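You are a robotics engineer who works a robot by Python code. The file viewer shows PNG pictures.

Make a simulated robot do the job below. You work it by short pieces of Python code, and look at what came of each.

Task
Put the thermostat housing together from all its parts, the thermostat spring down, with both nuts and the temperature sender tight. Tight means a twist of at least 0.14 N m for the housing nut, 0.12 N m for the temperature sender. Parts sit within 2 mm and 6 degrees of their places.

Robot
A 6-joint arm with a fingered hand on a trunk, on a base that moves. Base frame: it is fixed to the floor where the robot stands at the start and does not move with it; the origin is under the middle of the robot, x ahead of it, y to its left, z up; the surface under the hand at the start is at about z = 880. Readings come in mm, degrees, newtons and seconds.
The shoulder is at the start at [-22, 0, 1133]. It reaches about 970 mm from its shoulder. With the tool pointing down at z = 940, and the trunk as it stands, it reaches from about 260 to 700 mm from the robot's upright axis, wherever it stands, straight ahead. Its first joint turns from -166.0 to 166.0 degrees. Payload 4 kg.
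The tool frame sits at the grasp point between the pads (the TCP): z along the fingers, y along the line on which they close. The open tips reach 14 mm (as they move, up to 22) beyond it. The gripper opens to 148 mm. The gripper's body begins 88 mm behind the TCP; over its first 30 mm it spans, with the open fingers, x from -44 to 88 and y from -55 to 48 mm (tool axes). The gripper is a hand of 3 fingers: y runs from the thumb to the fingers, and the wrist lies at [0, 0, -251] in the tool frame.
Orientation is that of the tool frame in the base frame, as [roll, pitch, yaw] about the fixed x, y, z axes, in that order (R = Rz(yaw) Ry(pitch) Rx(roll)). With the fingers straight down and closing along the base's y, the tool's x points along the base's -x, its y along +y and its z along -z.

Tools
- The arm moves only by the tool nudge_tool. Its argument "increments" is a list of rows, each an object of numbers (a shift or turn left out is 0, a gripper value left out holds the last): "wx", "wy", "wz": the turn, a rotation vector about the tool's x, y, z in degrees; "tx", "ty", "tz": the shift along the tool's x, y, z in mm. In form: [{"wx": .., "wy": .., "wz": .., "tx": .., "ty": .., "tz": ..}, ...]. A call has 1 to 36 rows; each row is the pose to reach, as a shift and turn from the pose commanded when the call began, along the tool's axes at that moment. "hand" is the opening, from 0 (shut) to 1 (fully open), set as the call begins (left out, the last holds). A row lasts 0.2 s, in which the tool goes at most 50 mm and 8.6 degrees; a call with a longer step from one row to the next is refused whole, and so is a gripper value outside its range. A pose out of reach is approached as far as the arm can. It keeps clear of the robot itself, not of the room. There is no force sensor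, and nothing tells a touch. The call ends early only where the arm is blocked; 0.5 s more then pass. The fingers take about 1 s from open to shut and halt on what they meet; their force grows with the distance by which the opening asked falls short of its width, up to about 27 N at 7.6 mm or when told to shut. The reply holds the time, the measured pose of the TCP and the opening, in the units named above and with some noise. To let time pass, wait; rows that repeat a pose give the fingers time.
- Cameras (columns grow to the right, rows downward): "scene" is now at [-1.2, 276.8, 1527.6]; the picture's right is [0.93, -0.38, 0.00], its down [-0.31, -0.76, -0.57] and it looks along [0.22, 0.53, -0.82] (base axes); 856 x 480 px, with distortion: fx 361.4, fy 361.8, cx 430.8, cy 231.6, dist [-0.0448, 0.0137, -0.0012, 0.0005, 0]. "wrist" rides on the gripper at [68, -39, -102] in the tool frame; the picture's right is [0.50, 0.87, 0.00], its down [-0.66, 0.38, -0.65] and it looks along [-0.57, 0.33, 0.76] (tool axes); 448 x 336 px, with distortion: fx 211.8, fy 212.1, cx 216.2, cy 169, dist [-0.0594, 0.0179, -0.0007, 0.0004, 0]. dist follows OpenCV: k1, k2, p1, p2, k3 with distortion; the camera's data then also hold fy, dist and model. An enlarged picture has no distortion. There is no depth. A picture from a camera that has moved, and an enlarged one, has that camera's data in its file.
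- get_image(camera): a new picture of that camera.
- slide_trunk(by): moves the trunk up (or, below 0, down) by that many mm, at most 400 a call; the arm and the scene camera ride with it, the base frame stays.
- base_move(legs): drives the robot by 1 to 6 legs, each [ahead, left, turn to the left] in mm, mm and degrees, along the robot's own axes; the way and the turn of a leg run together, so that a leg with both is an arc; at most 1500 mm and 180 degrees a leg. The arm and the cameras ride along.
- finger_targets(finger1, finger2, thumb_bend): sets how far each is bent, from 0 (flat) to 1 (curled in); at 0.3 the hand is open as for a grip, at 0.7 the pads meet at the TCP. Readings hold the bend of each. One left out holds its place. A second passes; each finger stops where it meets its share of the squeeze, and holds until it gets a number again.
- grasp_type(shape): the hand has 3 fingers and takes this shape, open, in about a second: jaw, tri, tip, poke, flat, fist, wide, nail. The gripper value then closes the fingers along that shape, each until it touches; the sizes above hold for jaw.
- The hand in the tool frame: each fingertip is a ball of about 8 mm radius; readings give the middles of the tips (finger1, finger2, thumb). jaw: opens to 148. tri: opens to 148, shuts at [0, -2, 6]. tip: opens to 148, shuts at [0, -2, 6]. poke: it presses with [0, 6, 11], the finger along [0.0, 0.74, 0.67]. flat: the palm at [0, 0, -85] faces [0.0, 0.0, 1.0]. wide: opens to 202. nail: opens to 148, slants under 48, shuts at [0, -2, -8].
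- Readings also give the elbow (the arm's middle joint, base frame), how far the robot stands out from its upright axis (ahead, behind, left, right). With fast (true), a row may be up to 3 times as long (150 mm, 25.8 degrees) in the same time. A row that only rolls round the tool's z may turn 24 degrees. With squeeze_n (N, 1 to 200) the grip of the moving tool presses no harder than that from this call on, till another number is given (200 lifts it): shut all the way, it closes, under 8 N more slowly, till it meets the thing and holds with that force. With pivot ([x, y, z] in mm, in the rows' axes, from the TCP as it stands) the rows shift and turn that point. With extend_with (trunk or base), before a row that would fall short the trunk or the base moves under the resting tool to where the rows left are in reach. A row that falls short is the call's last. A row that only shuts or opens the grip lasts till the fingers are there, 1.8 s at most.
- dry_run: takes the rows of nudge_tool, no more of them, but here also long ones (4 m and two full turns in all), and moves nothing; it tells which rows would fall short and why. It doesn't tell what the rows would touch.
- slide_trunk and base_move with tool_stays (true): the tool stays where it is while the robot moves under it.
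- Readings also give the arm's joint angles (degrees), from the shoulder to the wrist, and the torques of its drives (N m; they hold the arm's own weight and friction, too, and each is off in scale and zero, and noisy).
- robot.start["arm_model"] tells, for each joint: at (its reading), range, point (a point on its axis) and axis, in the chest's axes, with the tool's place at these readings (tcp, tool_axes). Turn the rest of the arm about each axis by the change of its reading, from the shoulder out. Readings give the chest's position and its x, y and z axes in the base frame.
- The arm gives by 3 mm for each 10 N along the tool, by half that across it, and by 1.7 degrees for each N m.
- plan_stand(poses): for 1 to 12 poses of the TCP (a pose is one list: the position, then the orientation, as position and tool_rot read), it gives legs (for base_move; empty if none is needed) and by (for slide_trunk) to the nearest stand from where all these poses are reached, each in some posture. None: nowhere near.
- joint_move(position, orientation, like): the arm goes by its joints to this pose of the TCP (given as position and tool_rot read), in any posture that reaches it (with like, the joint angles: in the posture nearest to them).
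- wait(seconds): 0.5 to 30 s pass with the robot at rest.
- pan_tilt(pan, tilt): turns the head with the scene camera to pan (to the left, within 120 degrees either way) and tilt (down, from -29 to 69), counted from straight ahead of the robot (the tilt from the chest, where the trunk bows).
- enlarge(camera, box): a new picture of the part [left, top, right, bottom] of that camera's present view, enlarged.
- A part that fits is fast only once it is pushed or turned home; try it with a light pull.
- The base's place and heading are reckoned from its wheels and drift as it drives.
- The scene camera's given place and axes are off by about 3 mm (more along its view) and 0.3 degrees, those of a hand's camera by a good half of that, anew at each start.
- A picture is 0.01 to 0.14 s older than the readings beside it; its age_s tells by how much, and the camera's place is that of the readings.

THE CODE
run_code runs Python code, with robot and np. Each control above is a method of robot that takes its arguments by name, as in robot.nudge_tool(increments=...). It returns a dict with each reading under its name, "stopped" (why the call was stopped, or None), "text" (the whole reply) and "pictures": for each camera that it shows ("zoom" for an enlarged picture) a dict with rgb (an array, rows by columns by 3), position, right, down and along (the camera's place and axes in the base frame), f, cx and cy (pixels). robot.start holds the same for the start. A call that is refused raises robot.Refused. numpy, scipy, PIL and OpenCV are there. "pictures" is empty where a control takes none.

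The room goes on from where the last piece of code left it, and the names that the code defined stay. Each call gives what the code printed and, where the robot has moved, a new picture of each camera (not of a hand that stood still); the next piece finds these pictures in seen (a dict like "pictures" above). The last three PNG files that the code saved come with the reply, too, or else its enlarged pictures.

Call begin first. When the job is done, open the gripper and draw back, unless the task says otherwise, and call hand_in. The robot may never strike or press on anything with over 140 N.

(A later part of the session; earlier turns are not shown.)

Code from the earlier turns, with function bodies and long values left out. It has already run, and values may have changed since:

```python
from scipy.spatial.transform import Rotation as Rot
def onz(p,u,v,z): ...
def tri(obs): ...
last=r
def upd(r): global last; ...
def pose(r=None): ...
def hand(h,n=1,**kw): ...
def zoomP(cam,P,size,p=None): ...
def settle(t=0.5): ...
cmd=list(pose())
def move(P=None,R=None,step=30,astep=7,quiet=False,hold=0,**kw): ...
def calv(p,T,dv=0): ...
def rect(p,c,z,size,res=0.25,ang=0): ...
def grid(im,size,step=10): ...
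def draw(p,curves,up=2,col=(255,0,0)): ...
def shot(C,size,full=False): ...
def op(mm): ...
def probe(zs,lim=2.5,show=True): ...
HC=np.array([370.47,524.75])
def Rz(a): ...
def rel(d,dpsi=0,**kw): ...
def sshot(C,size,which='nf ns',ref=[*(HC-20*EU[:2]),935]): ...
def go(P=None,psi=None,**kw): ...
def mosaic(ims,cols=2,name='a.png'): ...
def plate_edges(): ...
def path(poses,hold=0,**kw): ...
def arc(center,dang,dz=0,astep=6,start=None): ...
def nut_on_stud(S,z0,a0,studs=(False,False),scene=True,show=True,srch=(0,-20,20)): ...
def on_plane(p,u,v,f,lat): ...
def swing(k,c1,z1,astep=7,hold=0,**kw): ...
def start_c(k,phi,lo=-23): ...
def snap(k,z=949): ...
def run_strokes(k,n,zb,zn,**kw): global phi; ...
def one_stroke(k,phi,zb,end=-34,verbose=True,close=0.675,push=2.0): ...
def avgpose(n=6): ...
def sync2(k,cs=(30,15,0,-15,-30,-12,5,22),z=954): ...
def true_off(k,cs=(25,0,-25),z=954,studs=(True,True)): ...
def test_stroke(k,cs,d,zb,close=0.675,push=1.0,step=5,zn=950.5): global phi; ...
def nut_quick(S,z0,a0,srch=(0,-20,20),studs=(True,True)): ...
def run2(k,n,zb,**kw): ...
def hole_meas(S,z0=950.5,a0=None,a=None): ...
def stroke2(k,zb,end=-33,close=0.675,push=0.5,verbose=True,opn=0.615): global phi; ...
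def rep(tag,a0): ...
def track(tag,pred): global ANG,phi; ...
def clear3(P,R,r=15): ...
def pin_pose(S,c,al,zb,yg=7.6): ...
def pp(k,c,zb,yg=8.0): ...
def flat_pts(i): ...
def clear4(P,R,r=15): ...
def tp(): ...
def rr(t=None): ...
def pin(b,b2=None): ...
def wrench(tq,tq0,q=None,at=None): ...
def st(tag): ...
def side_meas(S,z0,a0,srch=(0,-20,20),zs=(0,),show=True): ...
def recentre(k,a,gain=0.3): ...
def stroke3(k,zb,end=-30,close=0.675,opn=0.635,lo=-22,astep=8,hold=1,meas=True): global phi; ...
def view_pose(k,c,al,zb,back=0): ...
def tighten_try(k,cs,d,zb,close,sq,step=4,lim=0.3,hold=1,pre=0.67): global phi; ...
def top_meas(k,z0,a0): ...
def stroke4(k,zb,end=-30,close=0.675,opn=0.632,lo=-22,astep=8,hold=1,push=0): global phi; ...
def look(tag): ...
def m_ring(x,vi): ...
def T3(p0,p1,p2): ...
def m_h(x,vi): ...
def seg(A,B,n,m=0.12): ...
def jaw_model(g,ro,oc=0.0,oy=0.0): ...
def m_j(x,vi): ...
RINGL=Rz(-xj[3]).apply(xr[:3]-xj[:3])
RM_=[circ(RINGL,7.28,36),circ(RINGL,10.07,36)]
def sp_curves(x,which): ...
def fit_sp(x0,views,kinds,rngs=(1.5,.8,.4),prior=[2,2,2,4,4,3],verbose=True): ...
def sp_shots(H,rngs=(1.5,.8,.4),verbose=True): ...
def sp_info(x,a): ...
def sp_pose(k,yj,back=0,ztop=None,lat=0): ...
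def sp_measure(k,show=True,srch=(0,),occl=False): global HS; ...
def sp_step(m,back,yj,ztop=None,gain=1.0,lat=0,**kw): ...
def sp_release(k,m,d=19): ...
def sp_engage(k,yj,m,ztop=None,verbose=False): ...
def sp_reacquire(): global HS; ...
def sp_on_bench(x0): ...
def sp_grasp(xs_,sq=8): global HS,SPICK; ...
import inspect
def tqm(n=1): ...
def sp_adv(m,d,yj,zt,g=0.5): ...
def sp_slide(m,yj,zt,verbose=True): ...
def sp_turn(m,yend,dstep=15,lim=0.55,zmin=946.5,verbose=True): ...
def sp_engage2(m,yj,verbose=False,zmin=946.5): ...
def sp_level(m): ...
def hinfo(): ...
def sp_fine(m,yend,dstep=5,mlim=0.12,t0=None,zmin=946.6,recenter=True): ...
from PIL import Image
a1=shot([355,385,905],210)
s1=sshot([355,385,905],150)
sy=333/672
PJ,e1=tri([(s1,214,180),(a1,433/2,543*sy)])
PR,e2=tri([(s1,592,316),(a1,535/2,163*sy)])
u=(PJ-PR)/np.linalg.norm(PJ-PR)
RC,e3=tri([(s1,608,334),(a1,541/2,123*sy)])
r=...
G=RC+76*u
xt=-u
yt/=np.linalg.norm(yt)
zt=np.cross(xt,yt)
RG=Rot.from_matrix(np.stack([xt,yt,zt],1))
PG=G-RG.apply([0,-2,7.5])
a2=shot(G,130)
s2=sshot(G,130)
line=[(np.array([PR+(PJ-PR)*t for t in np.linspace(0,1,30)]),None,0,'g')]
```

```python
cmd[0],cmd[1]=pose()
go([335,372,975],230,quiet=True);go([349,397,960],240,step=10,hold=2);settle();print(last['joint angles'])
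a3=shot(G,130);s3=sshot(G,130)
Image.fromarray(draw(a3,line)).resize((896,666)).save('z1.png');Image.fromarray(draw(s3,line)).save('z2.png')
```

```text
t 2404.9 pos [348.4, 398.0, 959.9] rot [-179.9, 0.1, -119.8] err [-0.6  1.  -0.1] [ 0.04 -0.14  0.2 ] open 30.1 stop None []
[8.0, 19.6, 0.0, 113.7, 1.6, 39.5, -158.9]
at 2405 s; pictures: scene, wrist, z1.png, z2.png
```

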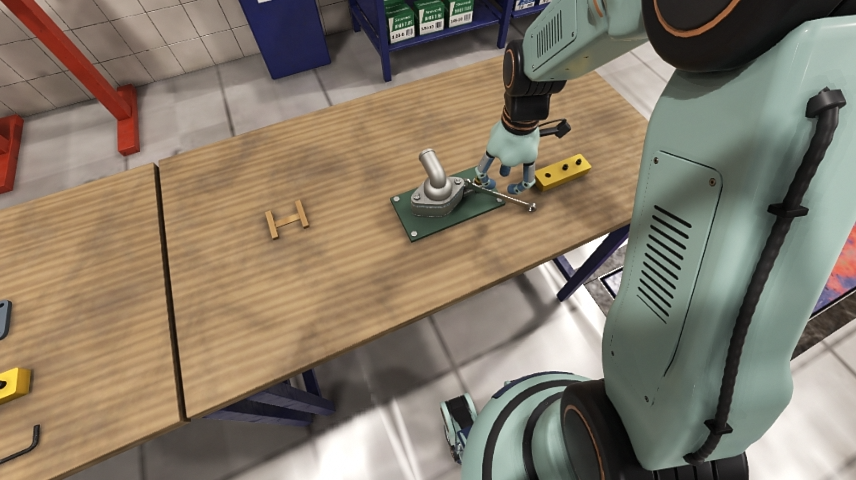

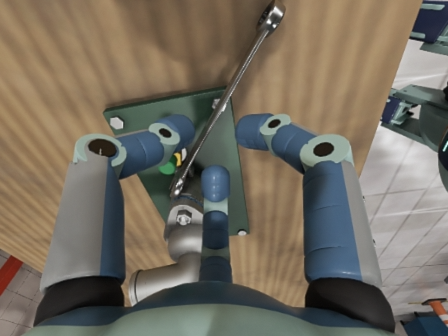

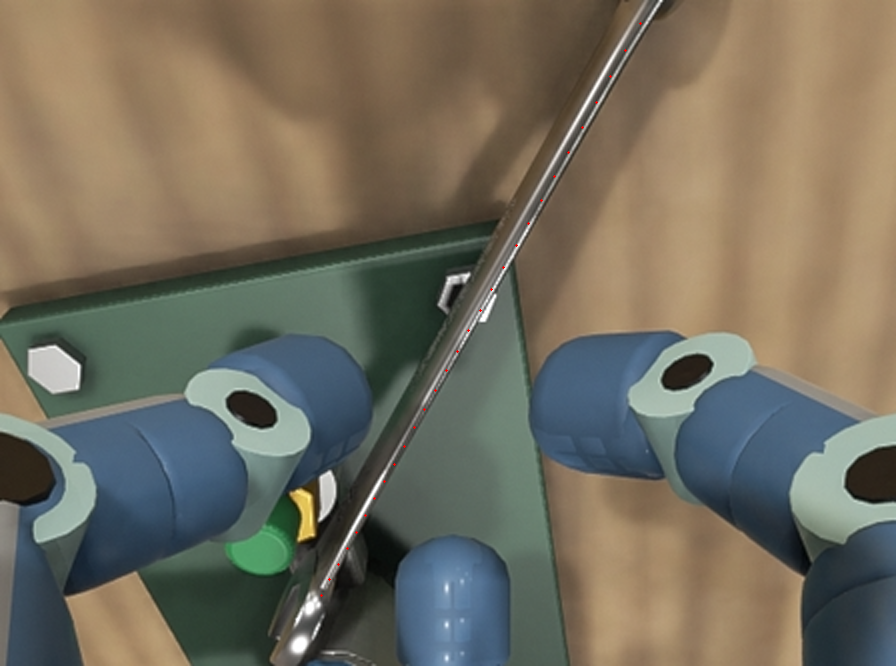

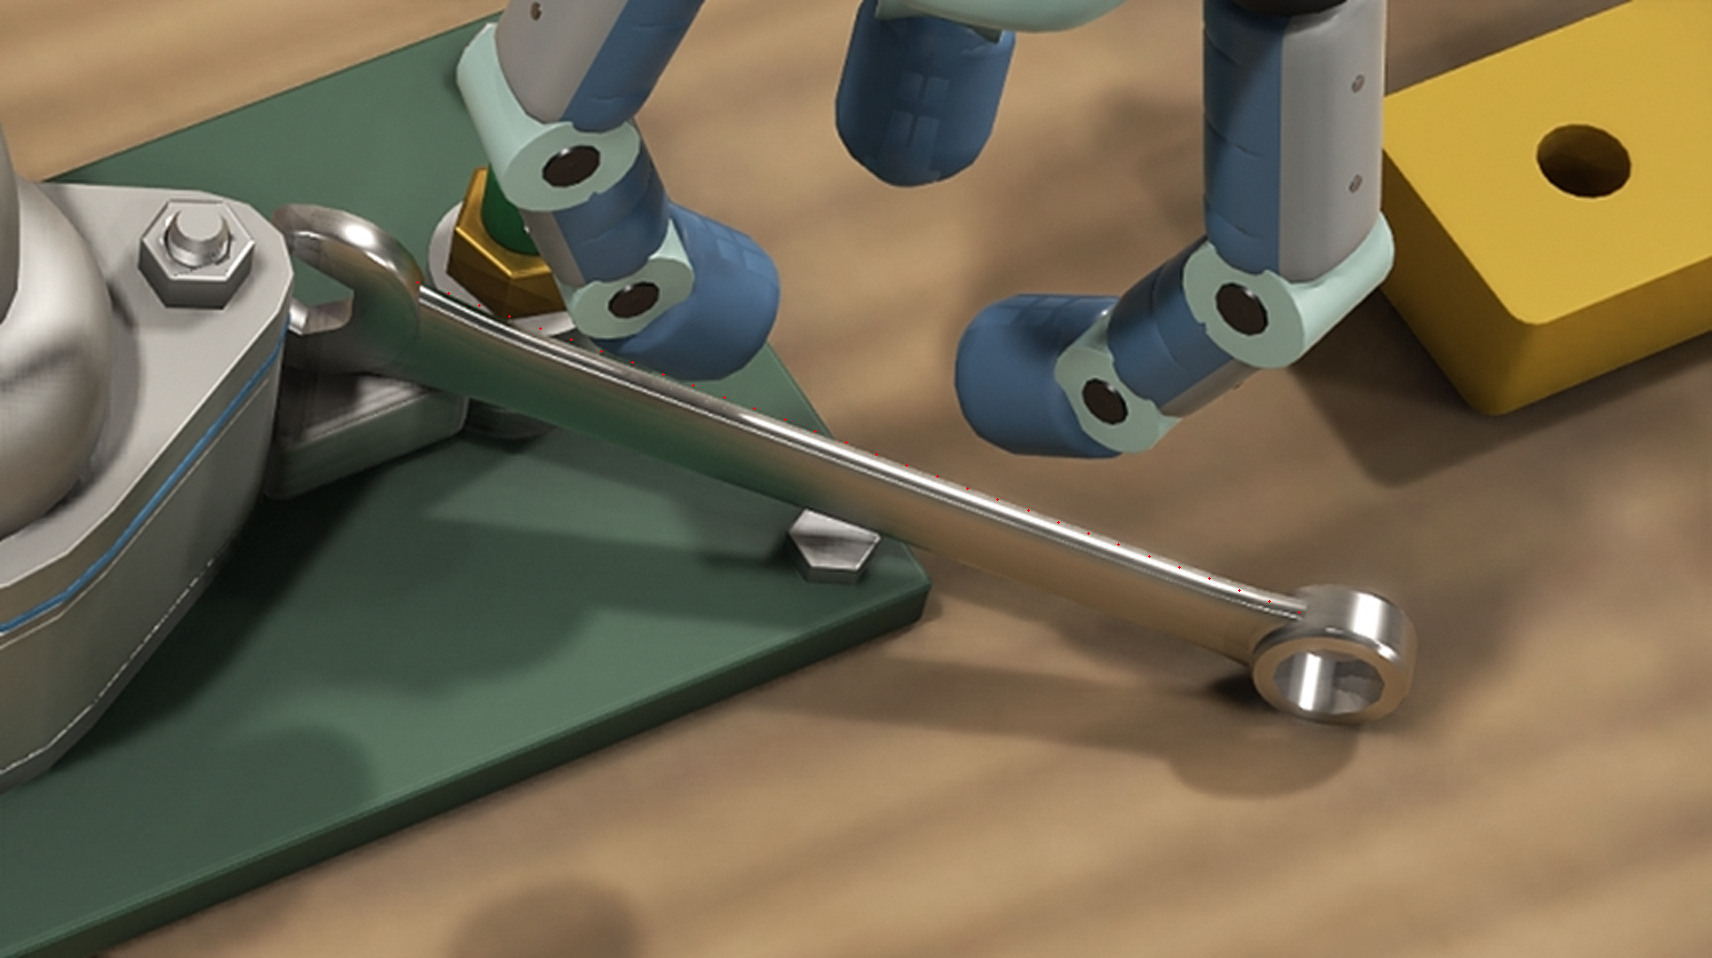

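```python
go([348.4,398,925],240,step=10,quiet=True,hold=1)
o=probe([919,915,913,911.3],lim=1.5)
r=hand(0,8,squeeze_n=12);print(r['opening'],r['fingertips'],r['joint torques'])
rel([-1.5,-2.6,8],step=3,hold=2);rel([-1.5,-2.6,12],step=4,hold=2);settle()
print(last['opening'],last['fingertips'])
s3=sshot(G+[0,0,15],150)
Image.fromarray(s3['rgb']).save('z2.png')
```

```text
919 [347.5, 398.7, 918.2] -0.8 [-15.74  -3.74  -0.12  -0.03] [5.3 5.  5.7] 30.1
915 [348.4, 398.7, 914.2] -0.8 [-16.08  -3.69  -0.12  -0.04] [5.3 5.  5.7] 30.1
913 [347.6, 397.4, 912.4] -0.6 [-15.78  -3.76  -0.13  -0.03] [5.3 5.  5.7] 30.1
911.3 [347.9, 397.3, 910.8] -0.5 [-15.44  -3.81  -0.17  -0.02] [5.3 5.  5.7] 30.1
6.2 [[5.1, 5.2, 4.0], [-5.7, 5.2, 3.4], [0.2, -10.5, 5.3]] [0.8, -16.0, -0.06, -4.1, -0.08, -0.08, -0.02]
t 2412.2 pos [347.1, 396.5, 917.9] rot [-179.9, 0.1, -120.0] err [ 0.2  1.1 -1.4] [ 0.04 -0.14 -0.  ] open 5.0 stop None []
t 2413.5 pos [344.9, 392.8, 929.7] rot [-179.9, 0.1, -120.0] err [-0.5  0.  -1.6] [ 0.04 -0.14 -0.  ] open 5.0 stop None []
5.0 [[6.5, 4.6, 5.3], [-6.9, 4.1, 3.8], [0.2, -10.5, 5.3]]
at 2414 s; pictures: scene, wrist, z2.png
```

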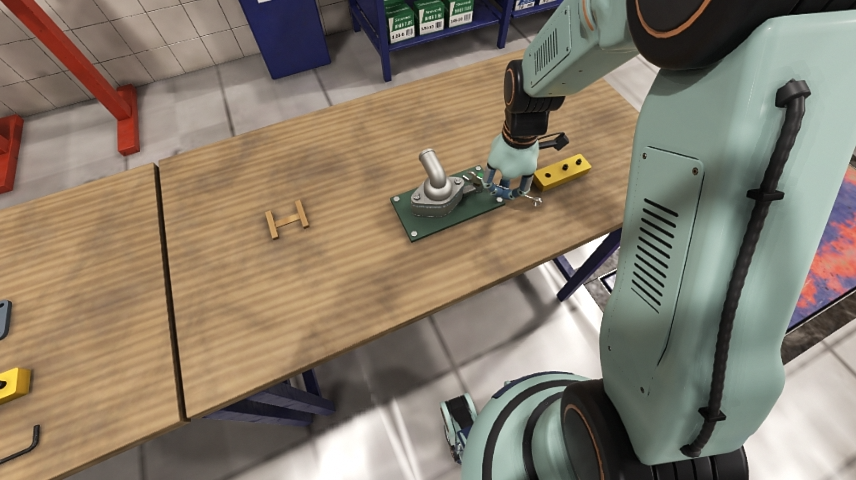

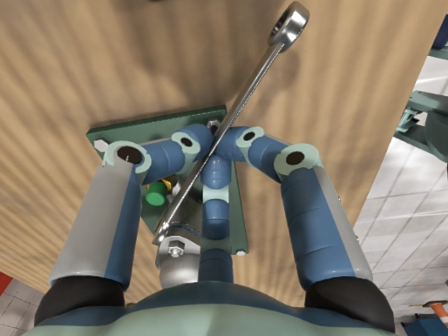

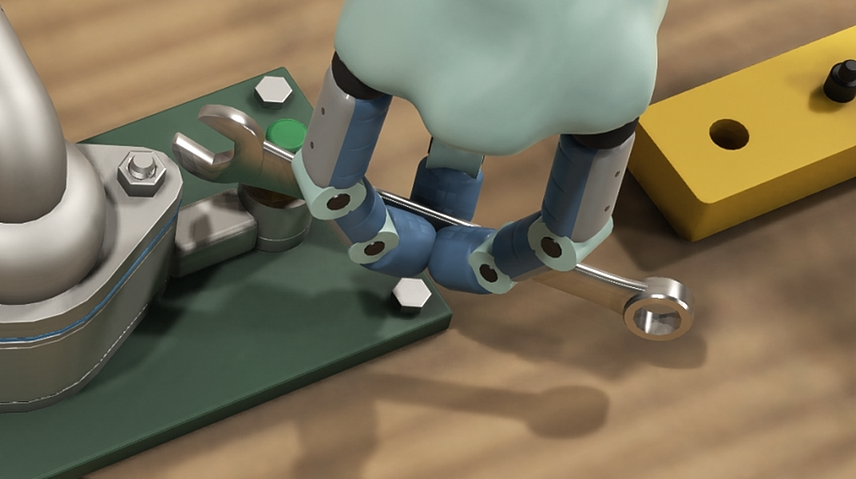

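```python
rel([-5,-9,40],step=8,quiet=True);go([380,380,1040],225,step=20,quiet=True);go([560,400,1000],200,step=20,hold=2);settle()
print(last['opening'],last['fingertips'])
s4=sshot([*HC,890],260)
Image.fromarray(s4['rgb']).save('z1.png')
p=robot.get_image(camera='scene')['pictures']['scene']
print('edge',onz(p,185,420,880),onz(p,708,185,880),onz(p,590,63,880))
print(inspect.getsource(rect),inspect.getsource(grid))
```

```text
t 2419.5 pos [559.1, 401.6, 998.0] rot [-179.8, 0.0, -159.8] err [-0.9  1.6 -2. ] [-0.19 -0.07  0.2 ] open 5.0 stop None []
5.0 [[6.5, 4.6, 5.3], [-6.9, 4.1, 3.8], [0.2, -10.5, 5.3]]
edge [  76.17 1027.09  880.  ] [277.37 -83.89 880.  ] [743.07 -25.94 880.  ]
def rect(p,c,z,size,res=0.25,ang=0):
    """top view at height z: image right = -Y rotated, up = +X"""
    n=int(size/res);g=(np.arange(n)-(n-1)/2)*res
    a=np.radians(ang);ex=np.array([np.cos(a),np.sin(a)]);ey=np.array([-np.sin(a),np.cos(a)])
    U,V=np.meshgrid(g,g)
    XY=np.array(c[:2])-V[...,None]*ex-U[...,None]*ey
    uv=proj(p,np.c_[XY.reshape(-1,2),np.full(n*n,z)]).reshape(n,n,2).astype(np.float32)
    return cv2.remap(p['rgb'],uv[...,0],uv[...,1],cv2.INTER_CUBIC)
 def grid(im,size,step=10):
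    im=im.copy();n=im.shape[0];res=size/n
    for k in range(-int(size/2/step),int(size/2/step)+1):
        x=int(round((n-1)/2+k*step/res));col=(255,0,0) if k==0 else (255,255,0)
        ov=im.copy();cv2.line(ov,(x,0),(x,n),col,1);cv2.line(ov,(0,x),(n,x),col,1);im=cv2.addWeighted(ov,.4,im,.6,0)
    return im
at 2420 s; pictures: scene, wrist, z1.png
```

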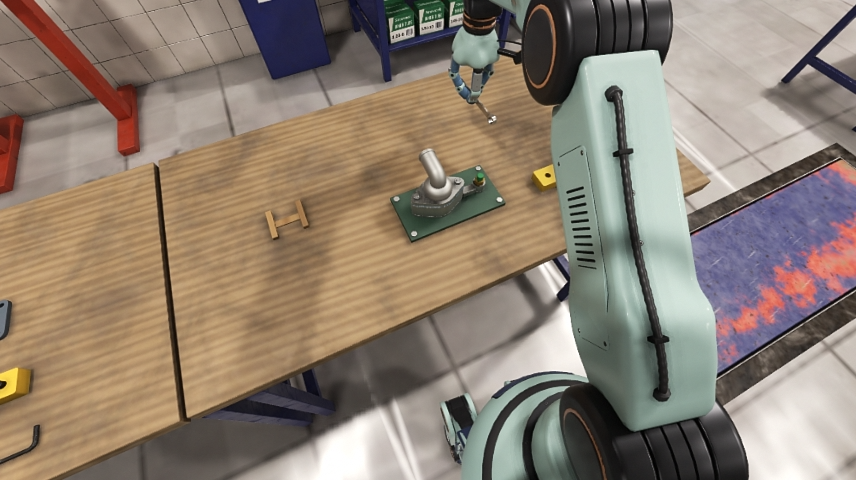

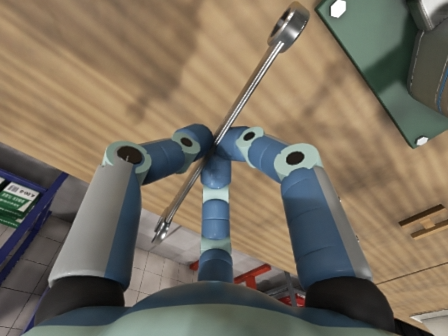

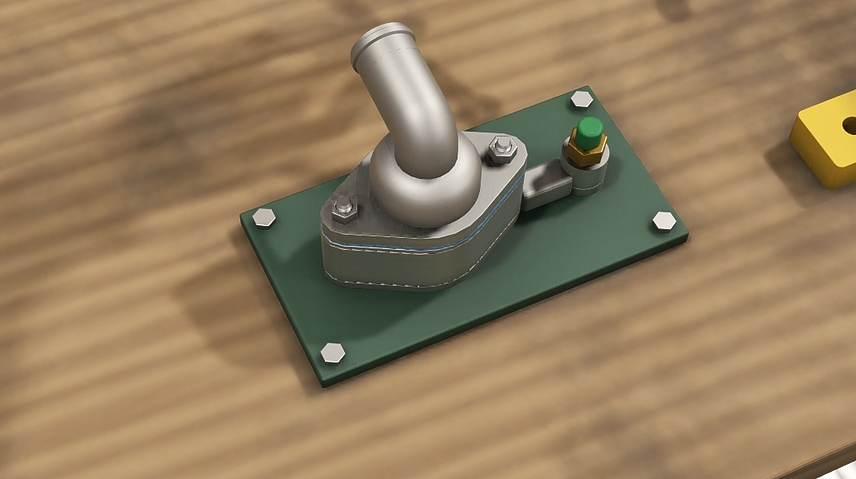

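```python
print([onz(s4,u_,v_,888).round(1) for u_,v_ in ((240,213),(590,86),(689,236),(322,383))])
go([530,420,1040],200,quiet=True);go(None,105,quiet=True);go(None,10.3,quiet=True);print(last['joint angles'],last['opening'])
R0=cmd[1]
def tilted(roll,pitch):
    # roll: top leans toward tool +y ; pitch: top leans toward tool -x
    xt=R0.apply([1,0,0]);yt=R0.apply([0,1,0])
    Rr=Rot.from_rotvec(np.cross([0,0,1],yt)*roll,degrees=True);Rp=Rot.from_rotvec(np.cross([0,0,1],-xt)*pitch,degrees=True)
    return Rp*Rr*R0
RL=tilted(21,6);HL=np.array([497,479,897.2]);PL=HL-RL.apply([0,-2.5,5]);print(PL,RL.apply([0,0,1]),RL.apply([1,0,0]))
move(PL+[10,0,60],RL,step=20,quiet=True);move(PL+[0,0,14],RL,step=10,hold=2);settle()
s5=sshot([480,475,900],190);Image.fromarray(s5['rgb']).save('z1.png')
```

```text
[array([412.7, 617.3, 888. ]), array([450.6, 402. , 888. ]), array([336.4, 383.2, 888. ]), array([297.5, 597.4, 888. ])]
[3.7, 37.7, 0.0, 65.1, 0.3, 70.0, 76.4] 5.0
[497.35 474.87 900.95] [ 0.03  0.37 -0.93] [0.98 0.18 0.1 ]
t 2430.2 pos [497.6, 476.5, 914.9] rot [-158.8, -6.1, 10.3] err [ 0.25  1.63 -0.05] [ 0.21 -0.06  0.02] open 5.0 stop None []
at 2431 s; pictures: scene, wrist, z1.png
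```

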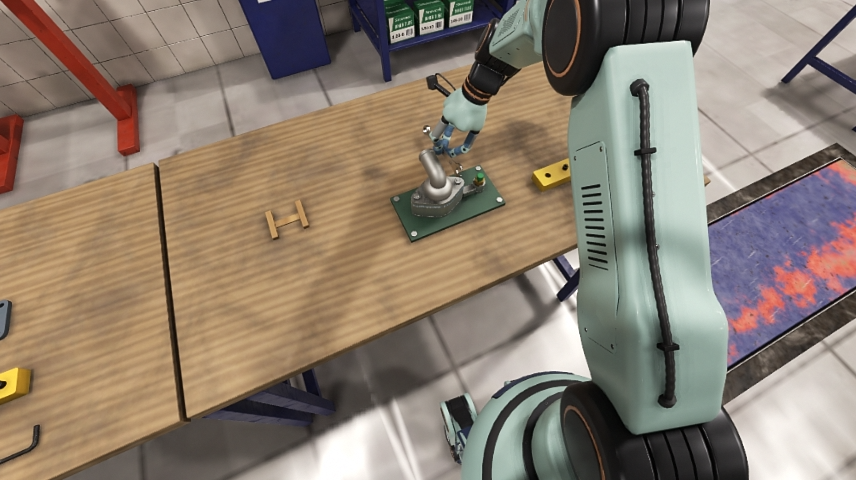

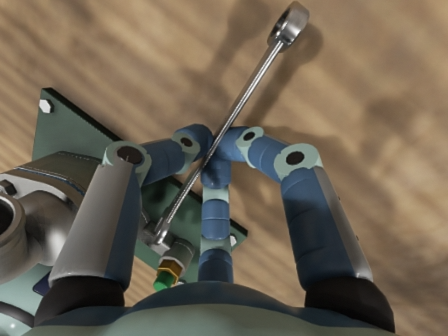

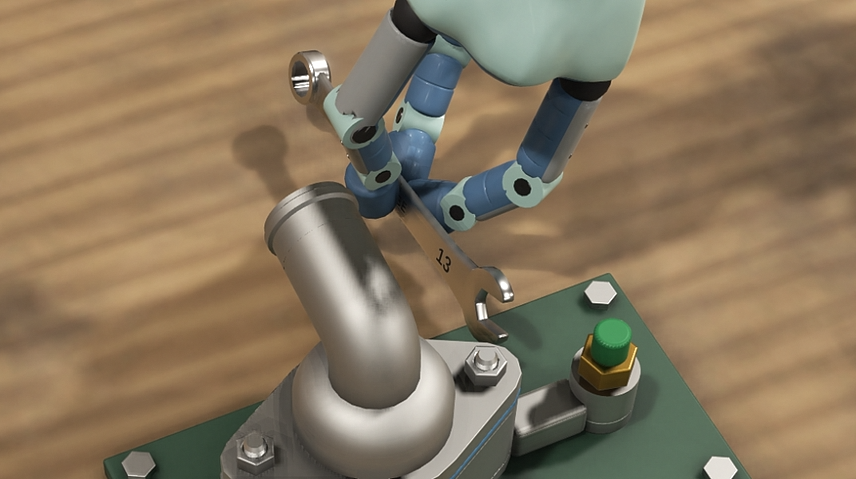

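```python
o=probe([910,907,905,903.5,902.3,901.2,900.2,899.2],lim=1.3)
s5=sshot([480,475,900],150);Image.fromarray(s5['rgb']).save('z1.png')
```

```text
910 [496.9, 475.9, 910.1] 0.1 [-21.3   -5.25   0.05  -0.06] [5.3 3.8 5.3] 5.0
907 [497.0, 476.8, 906.8] -0.2 [-21.15  -5.55   0.1    0.01] [5.3 3.8 5.3] 5.0
905 [496.9, 474.9, 904.5] -0.5 [-21.27  -5.27   0.08  -0.04] [5.3 3.8 5.3] 5.0
903.5 [497.6, 476.0, 903.1] -0.4 [-21.61  -5.38   0.14  -0.01] [5.3 3.8 5.3] 5.0
902.3 [497.6, 476.0, 899.5] -2.8 [-21.22  -5.23   0.08  -0.03] [5.3 3.8 5.3] 5.0
901.2 [498.6, 477.2, 900.6] -0.6 [-21.54  -5.33   0.15  -0.01] [5.3 3.8 5.3] 5.0
900.2 [498.6, 477.2, 900.6] 0.4 [-21.29  -5.2    0.11  -0.02] [5.3 3.8 5.3] 5.0
899.2 [498.2, 477.2, 900.3] 1.1 [-19.33  -4.63   0.01  -0.01] [3.6 3.8 6.1] 5.2
at 2435 s; pictures: scene, wrist, z1.png
```

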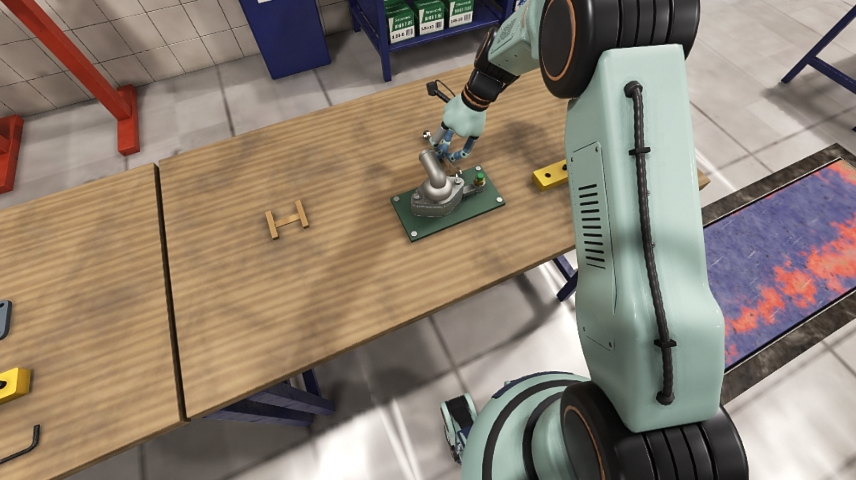

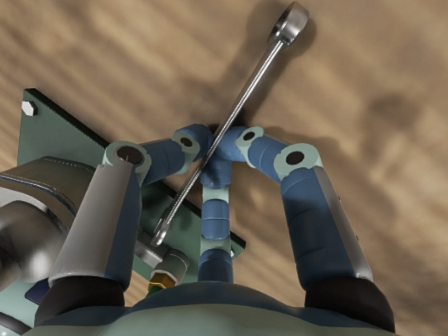

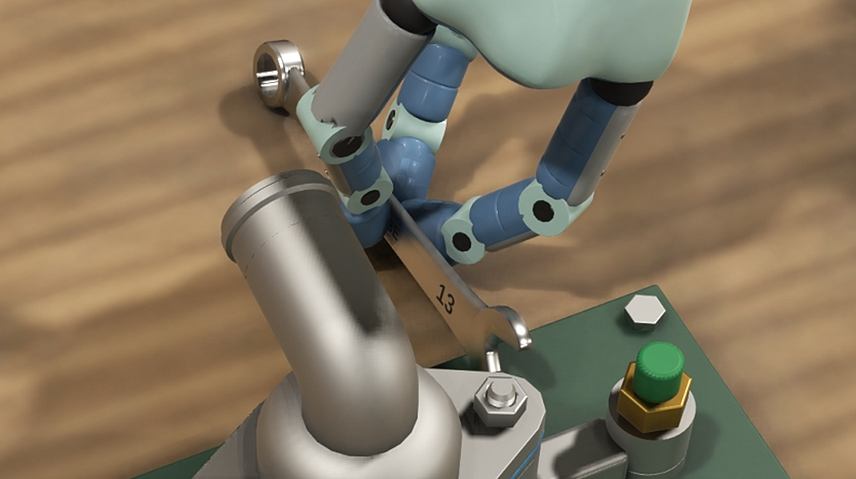

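```python
rel([0,0,2],quiet=True,hold=1)
for h in (10,15,21,28,36):
    r=hand(op(h),3);print(h,r['opening'],r['joint torques'][1],np.round([cmd[0]+cmd[1].apply(t) for t in r['fingertips']],1)[:,2])
s5=sshot([480,475,900],150);Image.fromarray(s5['rgb']).save('z1.png')
```

```text
10 9.1 -21.21 [895.1 895.  900. ]
15 15.5 -20.99 [894.9 893.6 901.7]
21 20.9 -20.99 [894.8 891.2 902.4]
28 27.0 -20.98 [893.5 890.  902.6]
36 35.5 -20.48 [893.  888.5 904.8]
at 2441 s; pictures: scene, wrist, z1.png
```

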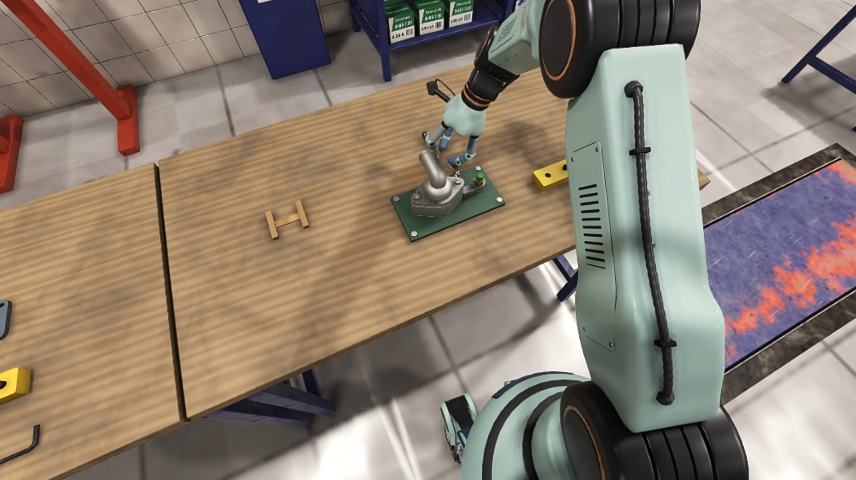

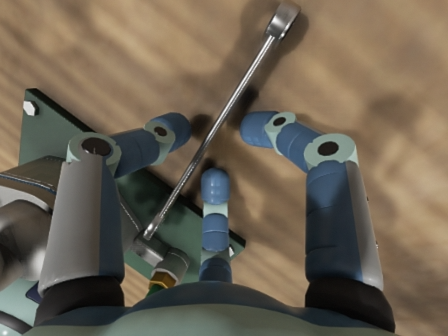

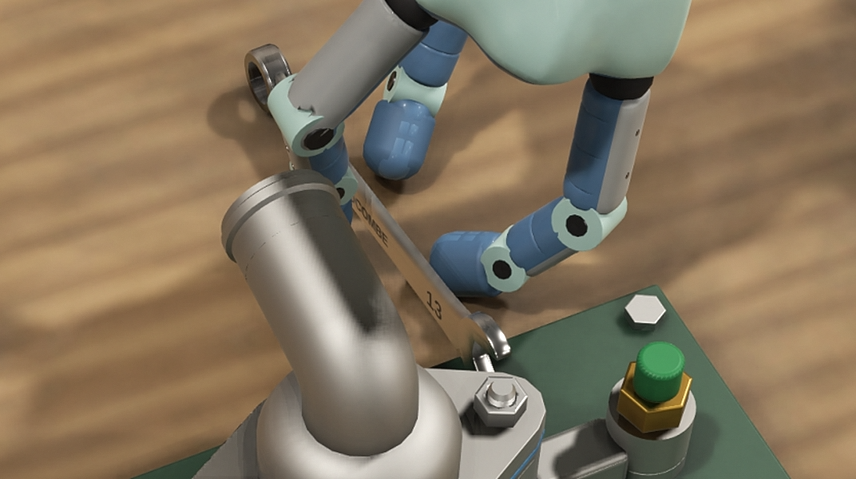

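```python
ey=np.array([0.179,-0.984,0])
rel(ey*7+[0,0,1.0],step=3,quiet=True,hold=1)
ims=[]
for i in range(3):
    rel(ey*4,step=1.5,quiet=True,hold=2);print(last['joint torques'])
    ims.append(shot([490,475,893],170)['rgb'])
mosaic(ims)
```

```text
[1.0, -20.89, -0.08, -4.75, 0.16, 0.05, -0.06]
[0.55, -20.8, 0.04, -4.93, 0.37, 0.03, -0.06]
[0.66, -21.27, -0.24, -5.27, 0.26, 0.1, 0.01]
at 2446 s; pictures: scene, wrist, a.png
```

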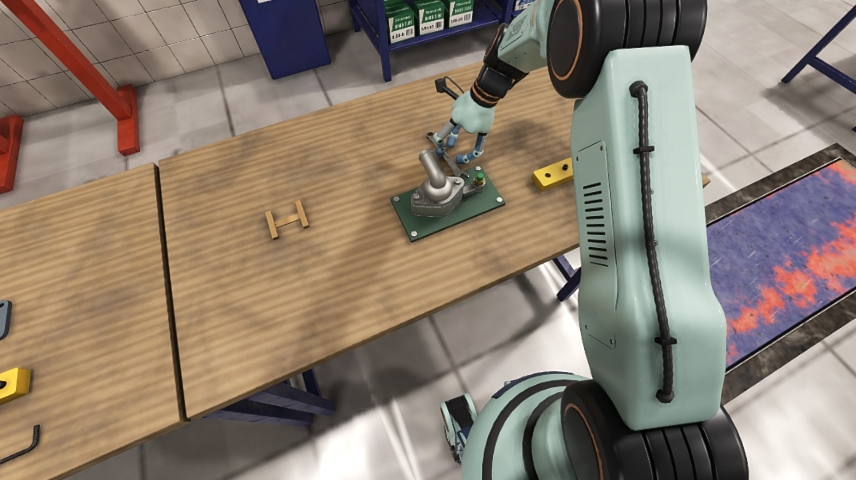

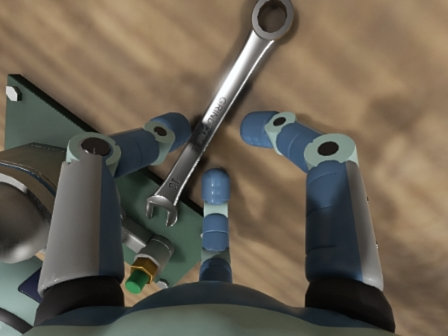

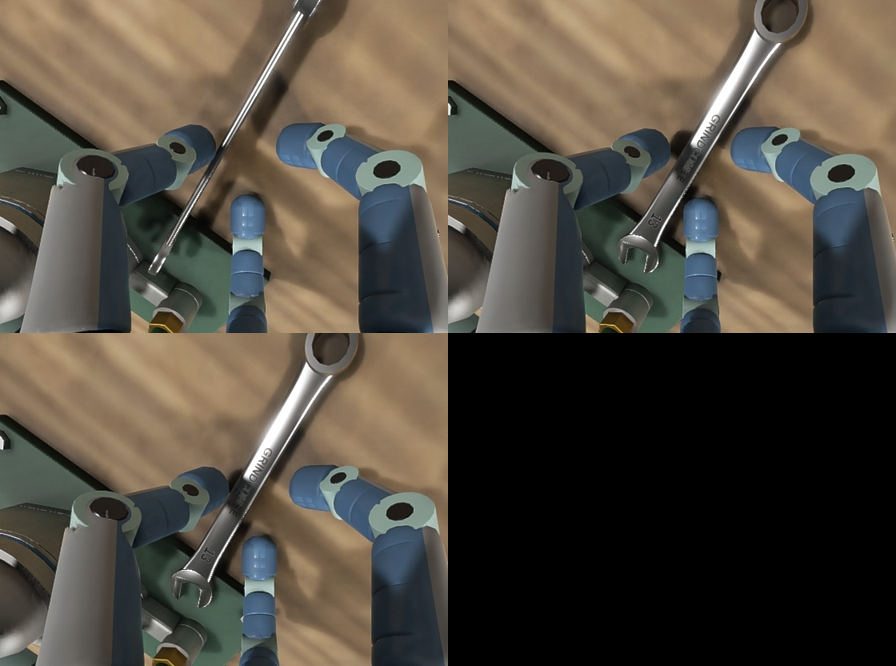

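```python
rel([0,0,22],step=6,quiet=True)
go([505,468,925],10.3,step=8,hold=2);settle()
aw=shot([495,465,888],190);s6=sshot([495,465,888],190)
mosaic([aw['rgb'],s6['rgb']]);print(aw['rgb'].shape)
```

```text
t 2448.2 pos [504.6, 468.3, 924.3] rot [-179.9, -0.4, 10.5] err [-0.4  0.3 -0.7] [ 0.17 -0.38  0.2 ] open 35.6 stop None []
(333, 448, 3)
at 2449 s; pictures: scene, wrist, a.png
```

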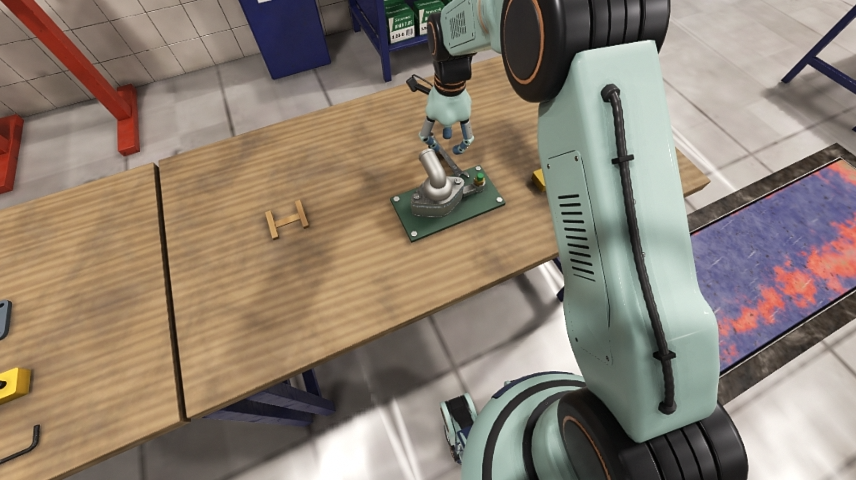

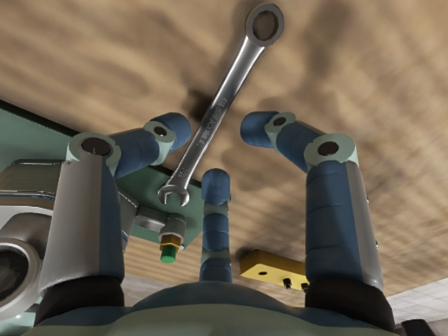

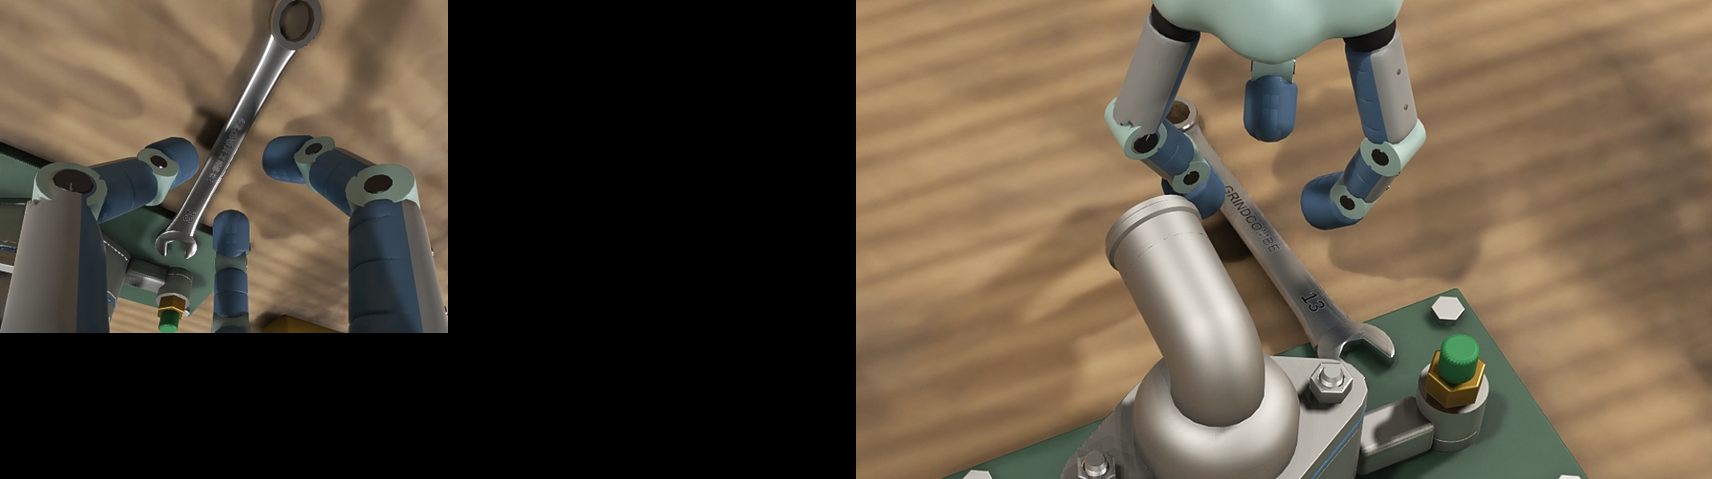

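```python
rc=onz(aw,297,20,889.2);js=onz(aw,177,248,894);print(rc,js,np.linalg.norm(rc-js))
hd=np.degrees(np.arctan2(*(js-rc)[[1,0]]));yj0=hd+15.4
R0j=Rz(hd)*Rot.from_euler('y',-3.3,degrees=True)*Rz(15.4)
x0=np.r_[rc-R0j.apply(RINGL),R0j.as_rotvec(degrees=True)];print(x0[:3],yj0)
a=shot(x0[:3],50);b=calv(zoomP('wrist',rc,40,a['full']),a['T'])
x=fit_sp(x0,[a,b],'jr',rngs=(2.5,1.5,1,.5),prior=[3,3,.3,.3,.3,3]);xs_=x
Rj=Rot.from_rotvec(x[3:],degrees=True);rc=x[:3]+Rj.apply(RINGL);print(x[:3],Rj.as_euler('xyz',degrees=True),rc)
sj=sshot(x[:3]+[30,5,0],70)
mosaic([draw(a,sp_curves(x,'j')),draw(b,sp_curves(x,'r')),draw(sj,sp_curves(x,'j'))])
```

```text
[571.05 488.14 889.2 ] [423.03 450.61 894.  ] 152.77315136823552
[425.21 451.21 893.82] -150.3737595461698
fit [424.37 452.36 894.12  -0.01  -0.07  -0.5 ] n 106 med mm 0.056
[424.37 452.36 894.12] [  -0.84   -3.12 -150.85] [570.53 488.01 889.67]
at 2449 s; pictures: a.png
```

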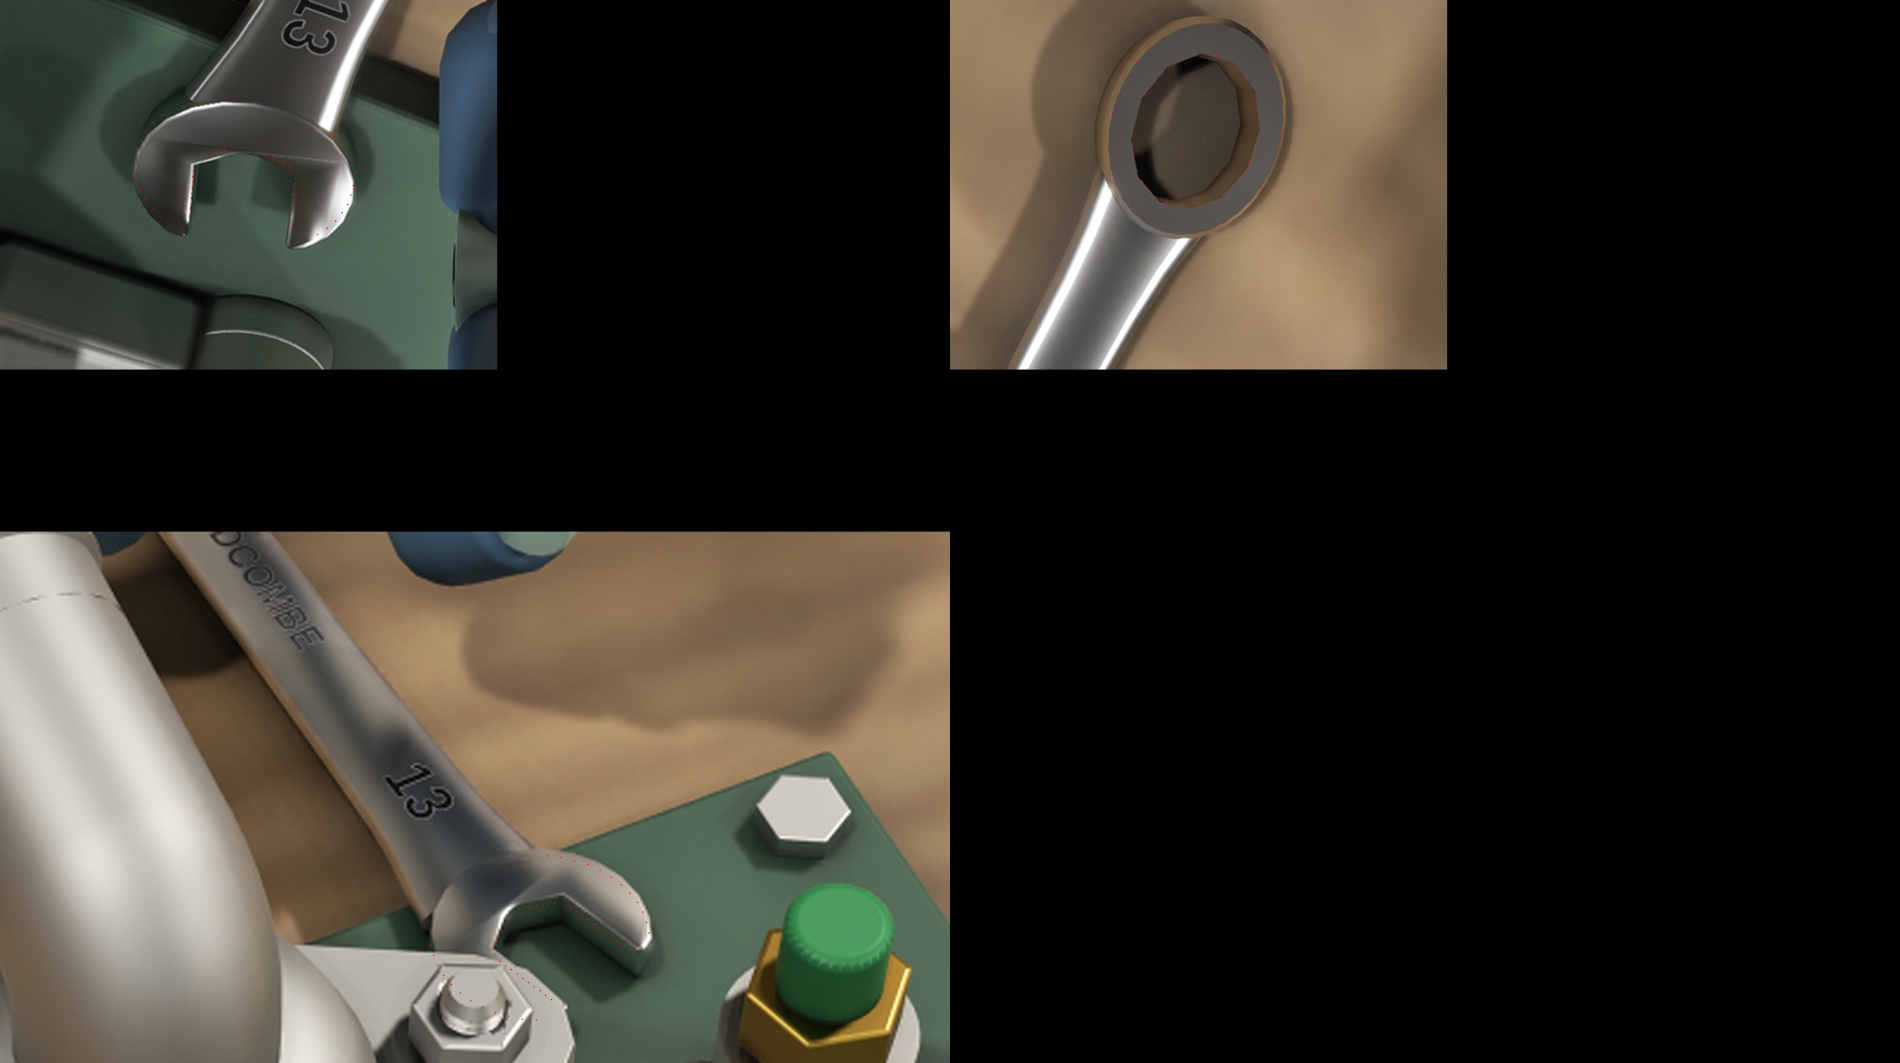

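```python
e=xs_[:3]-rc;e[2]=0;e/=np.linalg.norm(e);n=np.array([-e[1],e[0],0]);psi=(np.degrees(np.arctan2(e[1],e[0]))+180)%360
G=rc+e*73+n*5.6;print(G,psi)
hand(op(32),4,squeeze_n=18)
go([*G[:2],904],psi,step=10,quiet=True,hold=1)
o=probe([898,896,895,894.3,893.6,892.9,892.2],lim=0.9);rel([0,0,0.3],quiet=True,hold=1)
SPICK=(cmd[0].copy(),cmd[1])
r=hand(0,10,squeeze_n=18);print(r['opening'],r['fingertips'],r['joint torques'],r['position'])
rel([0,0,10],step=3,hold=2,quiet=True);settle();print(last['opening'],last['fingertips'])
HS=(SPICK[1].inv().apply(xs_[:3]-SPICK[0]),SPICK[1].inv()*Rj)
for rg in ((4,2,1,.5),(2.5,1.2,.7,.4)):
    x,a,b=sp_shots(HS,rngs=rg);HS=sp_info(x,a)
mosaic([draw(a,sp_curves(x,'j')),draw(b,sp_curves(x,'r')),shot(cmd[0]+[0,0,-5],40)['rgb']])
```

```text
[500.93 465.27 889.67] 13.708050572952942
898 [500.0, 466.2, 897.2] -0.8 [-21.58  -5.02  -0.15  -0.02] [6.4 5.7 5.9] 31.2
896 [500.3, 466.7, 894.7] -1.3 [-21.27  -5.15  -0.15  -0.02] [6.4 5.7 5.9] 31.2
895 [500.3, 466.7, 894.4] -0.6 [-20.16  -4.51   0.     0.03] [6.4 6.  5.9] 31.2
15.1 [[5.1, 5.8, 3.2], [-5.8, 6.8, 2.8], [-0.5, -16.8, 5.9]] [0.84, -20.82, -0.01, -5.21, -0.16, -0.18, -0.02] [500.3, 466.5, 895.9]
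14.7 [[5.1, 5.8, 3.2], [-5.8, 6.8, 2.8], [-0.5, -16.8, 5.9]]
fit [423.96 451.94 903.43  -7.55  -2.74   0.69] n 110 med mm 0.045
jaw [423.96 451.94 903.43] rpy [   7.    -4.  -150.7] | in tool [-77.7   -4.07   0.83] [   7.1   -4.4 -164.3]
fit [423.96 451.94 903.43  -0.18   0.    -0.01] n 113 med mm 0.04
jaw [423.96 451.94 903.43] rpy [   7.2   -4.1 -150.7] | in tool [-77.7   -4.07   0.83] [   7.3   -4.5 -164.4]
at 2457 s; pictures: scene, wrist, a.png
```

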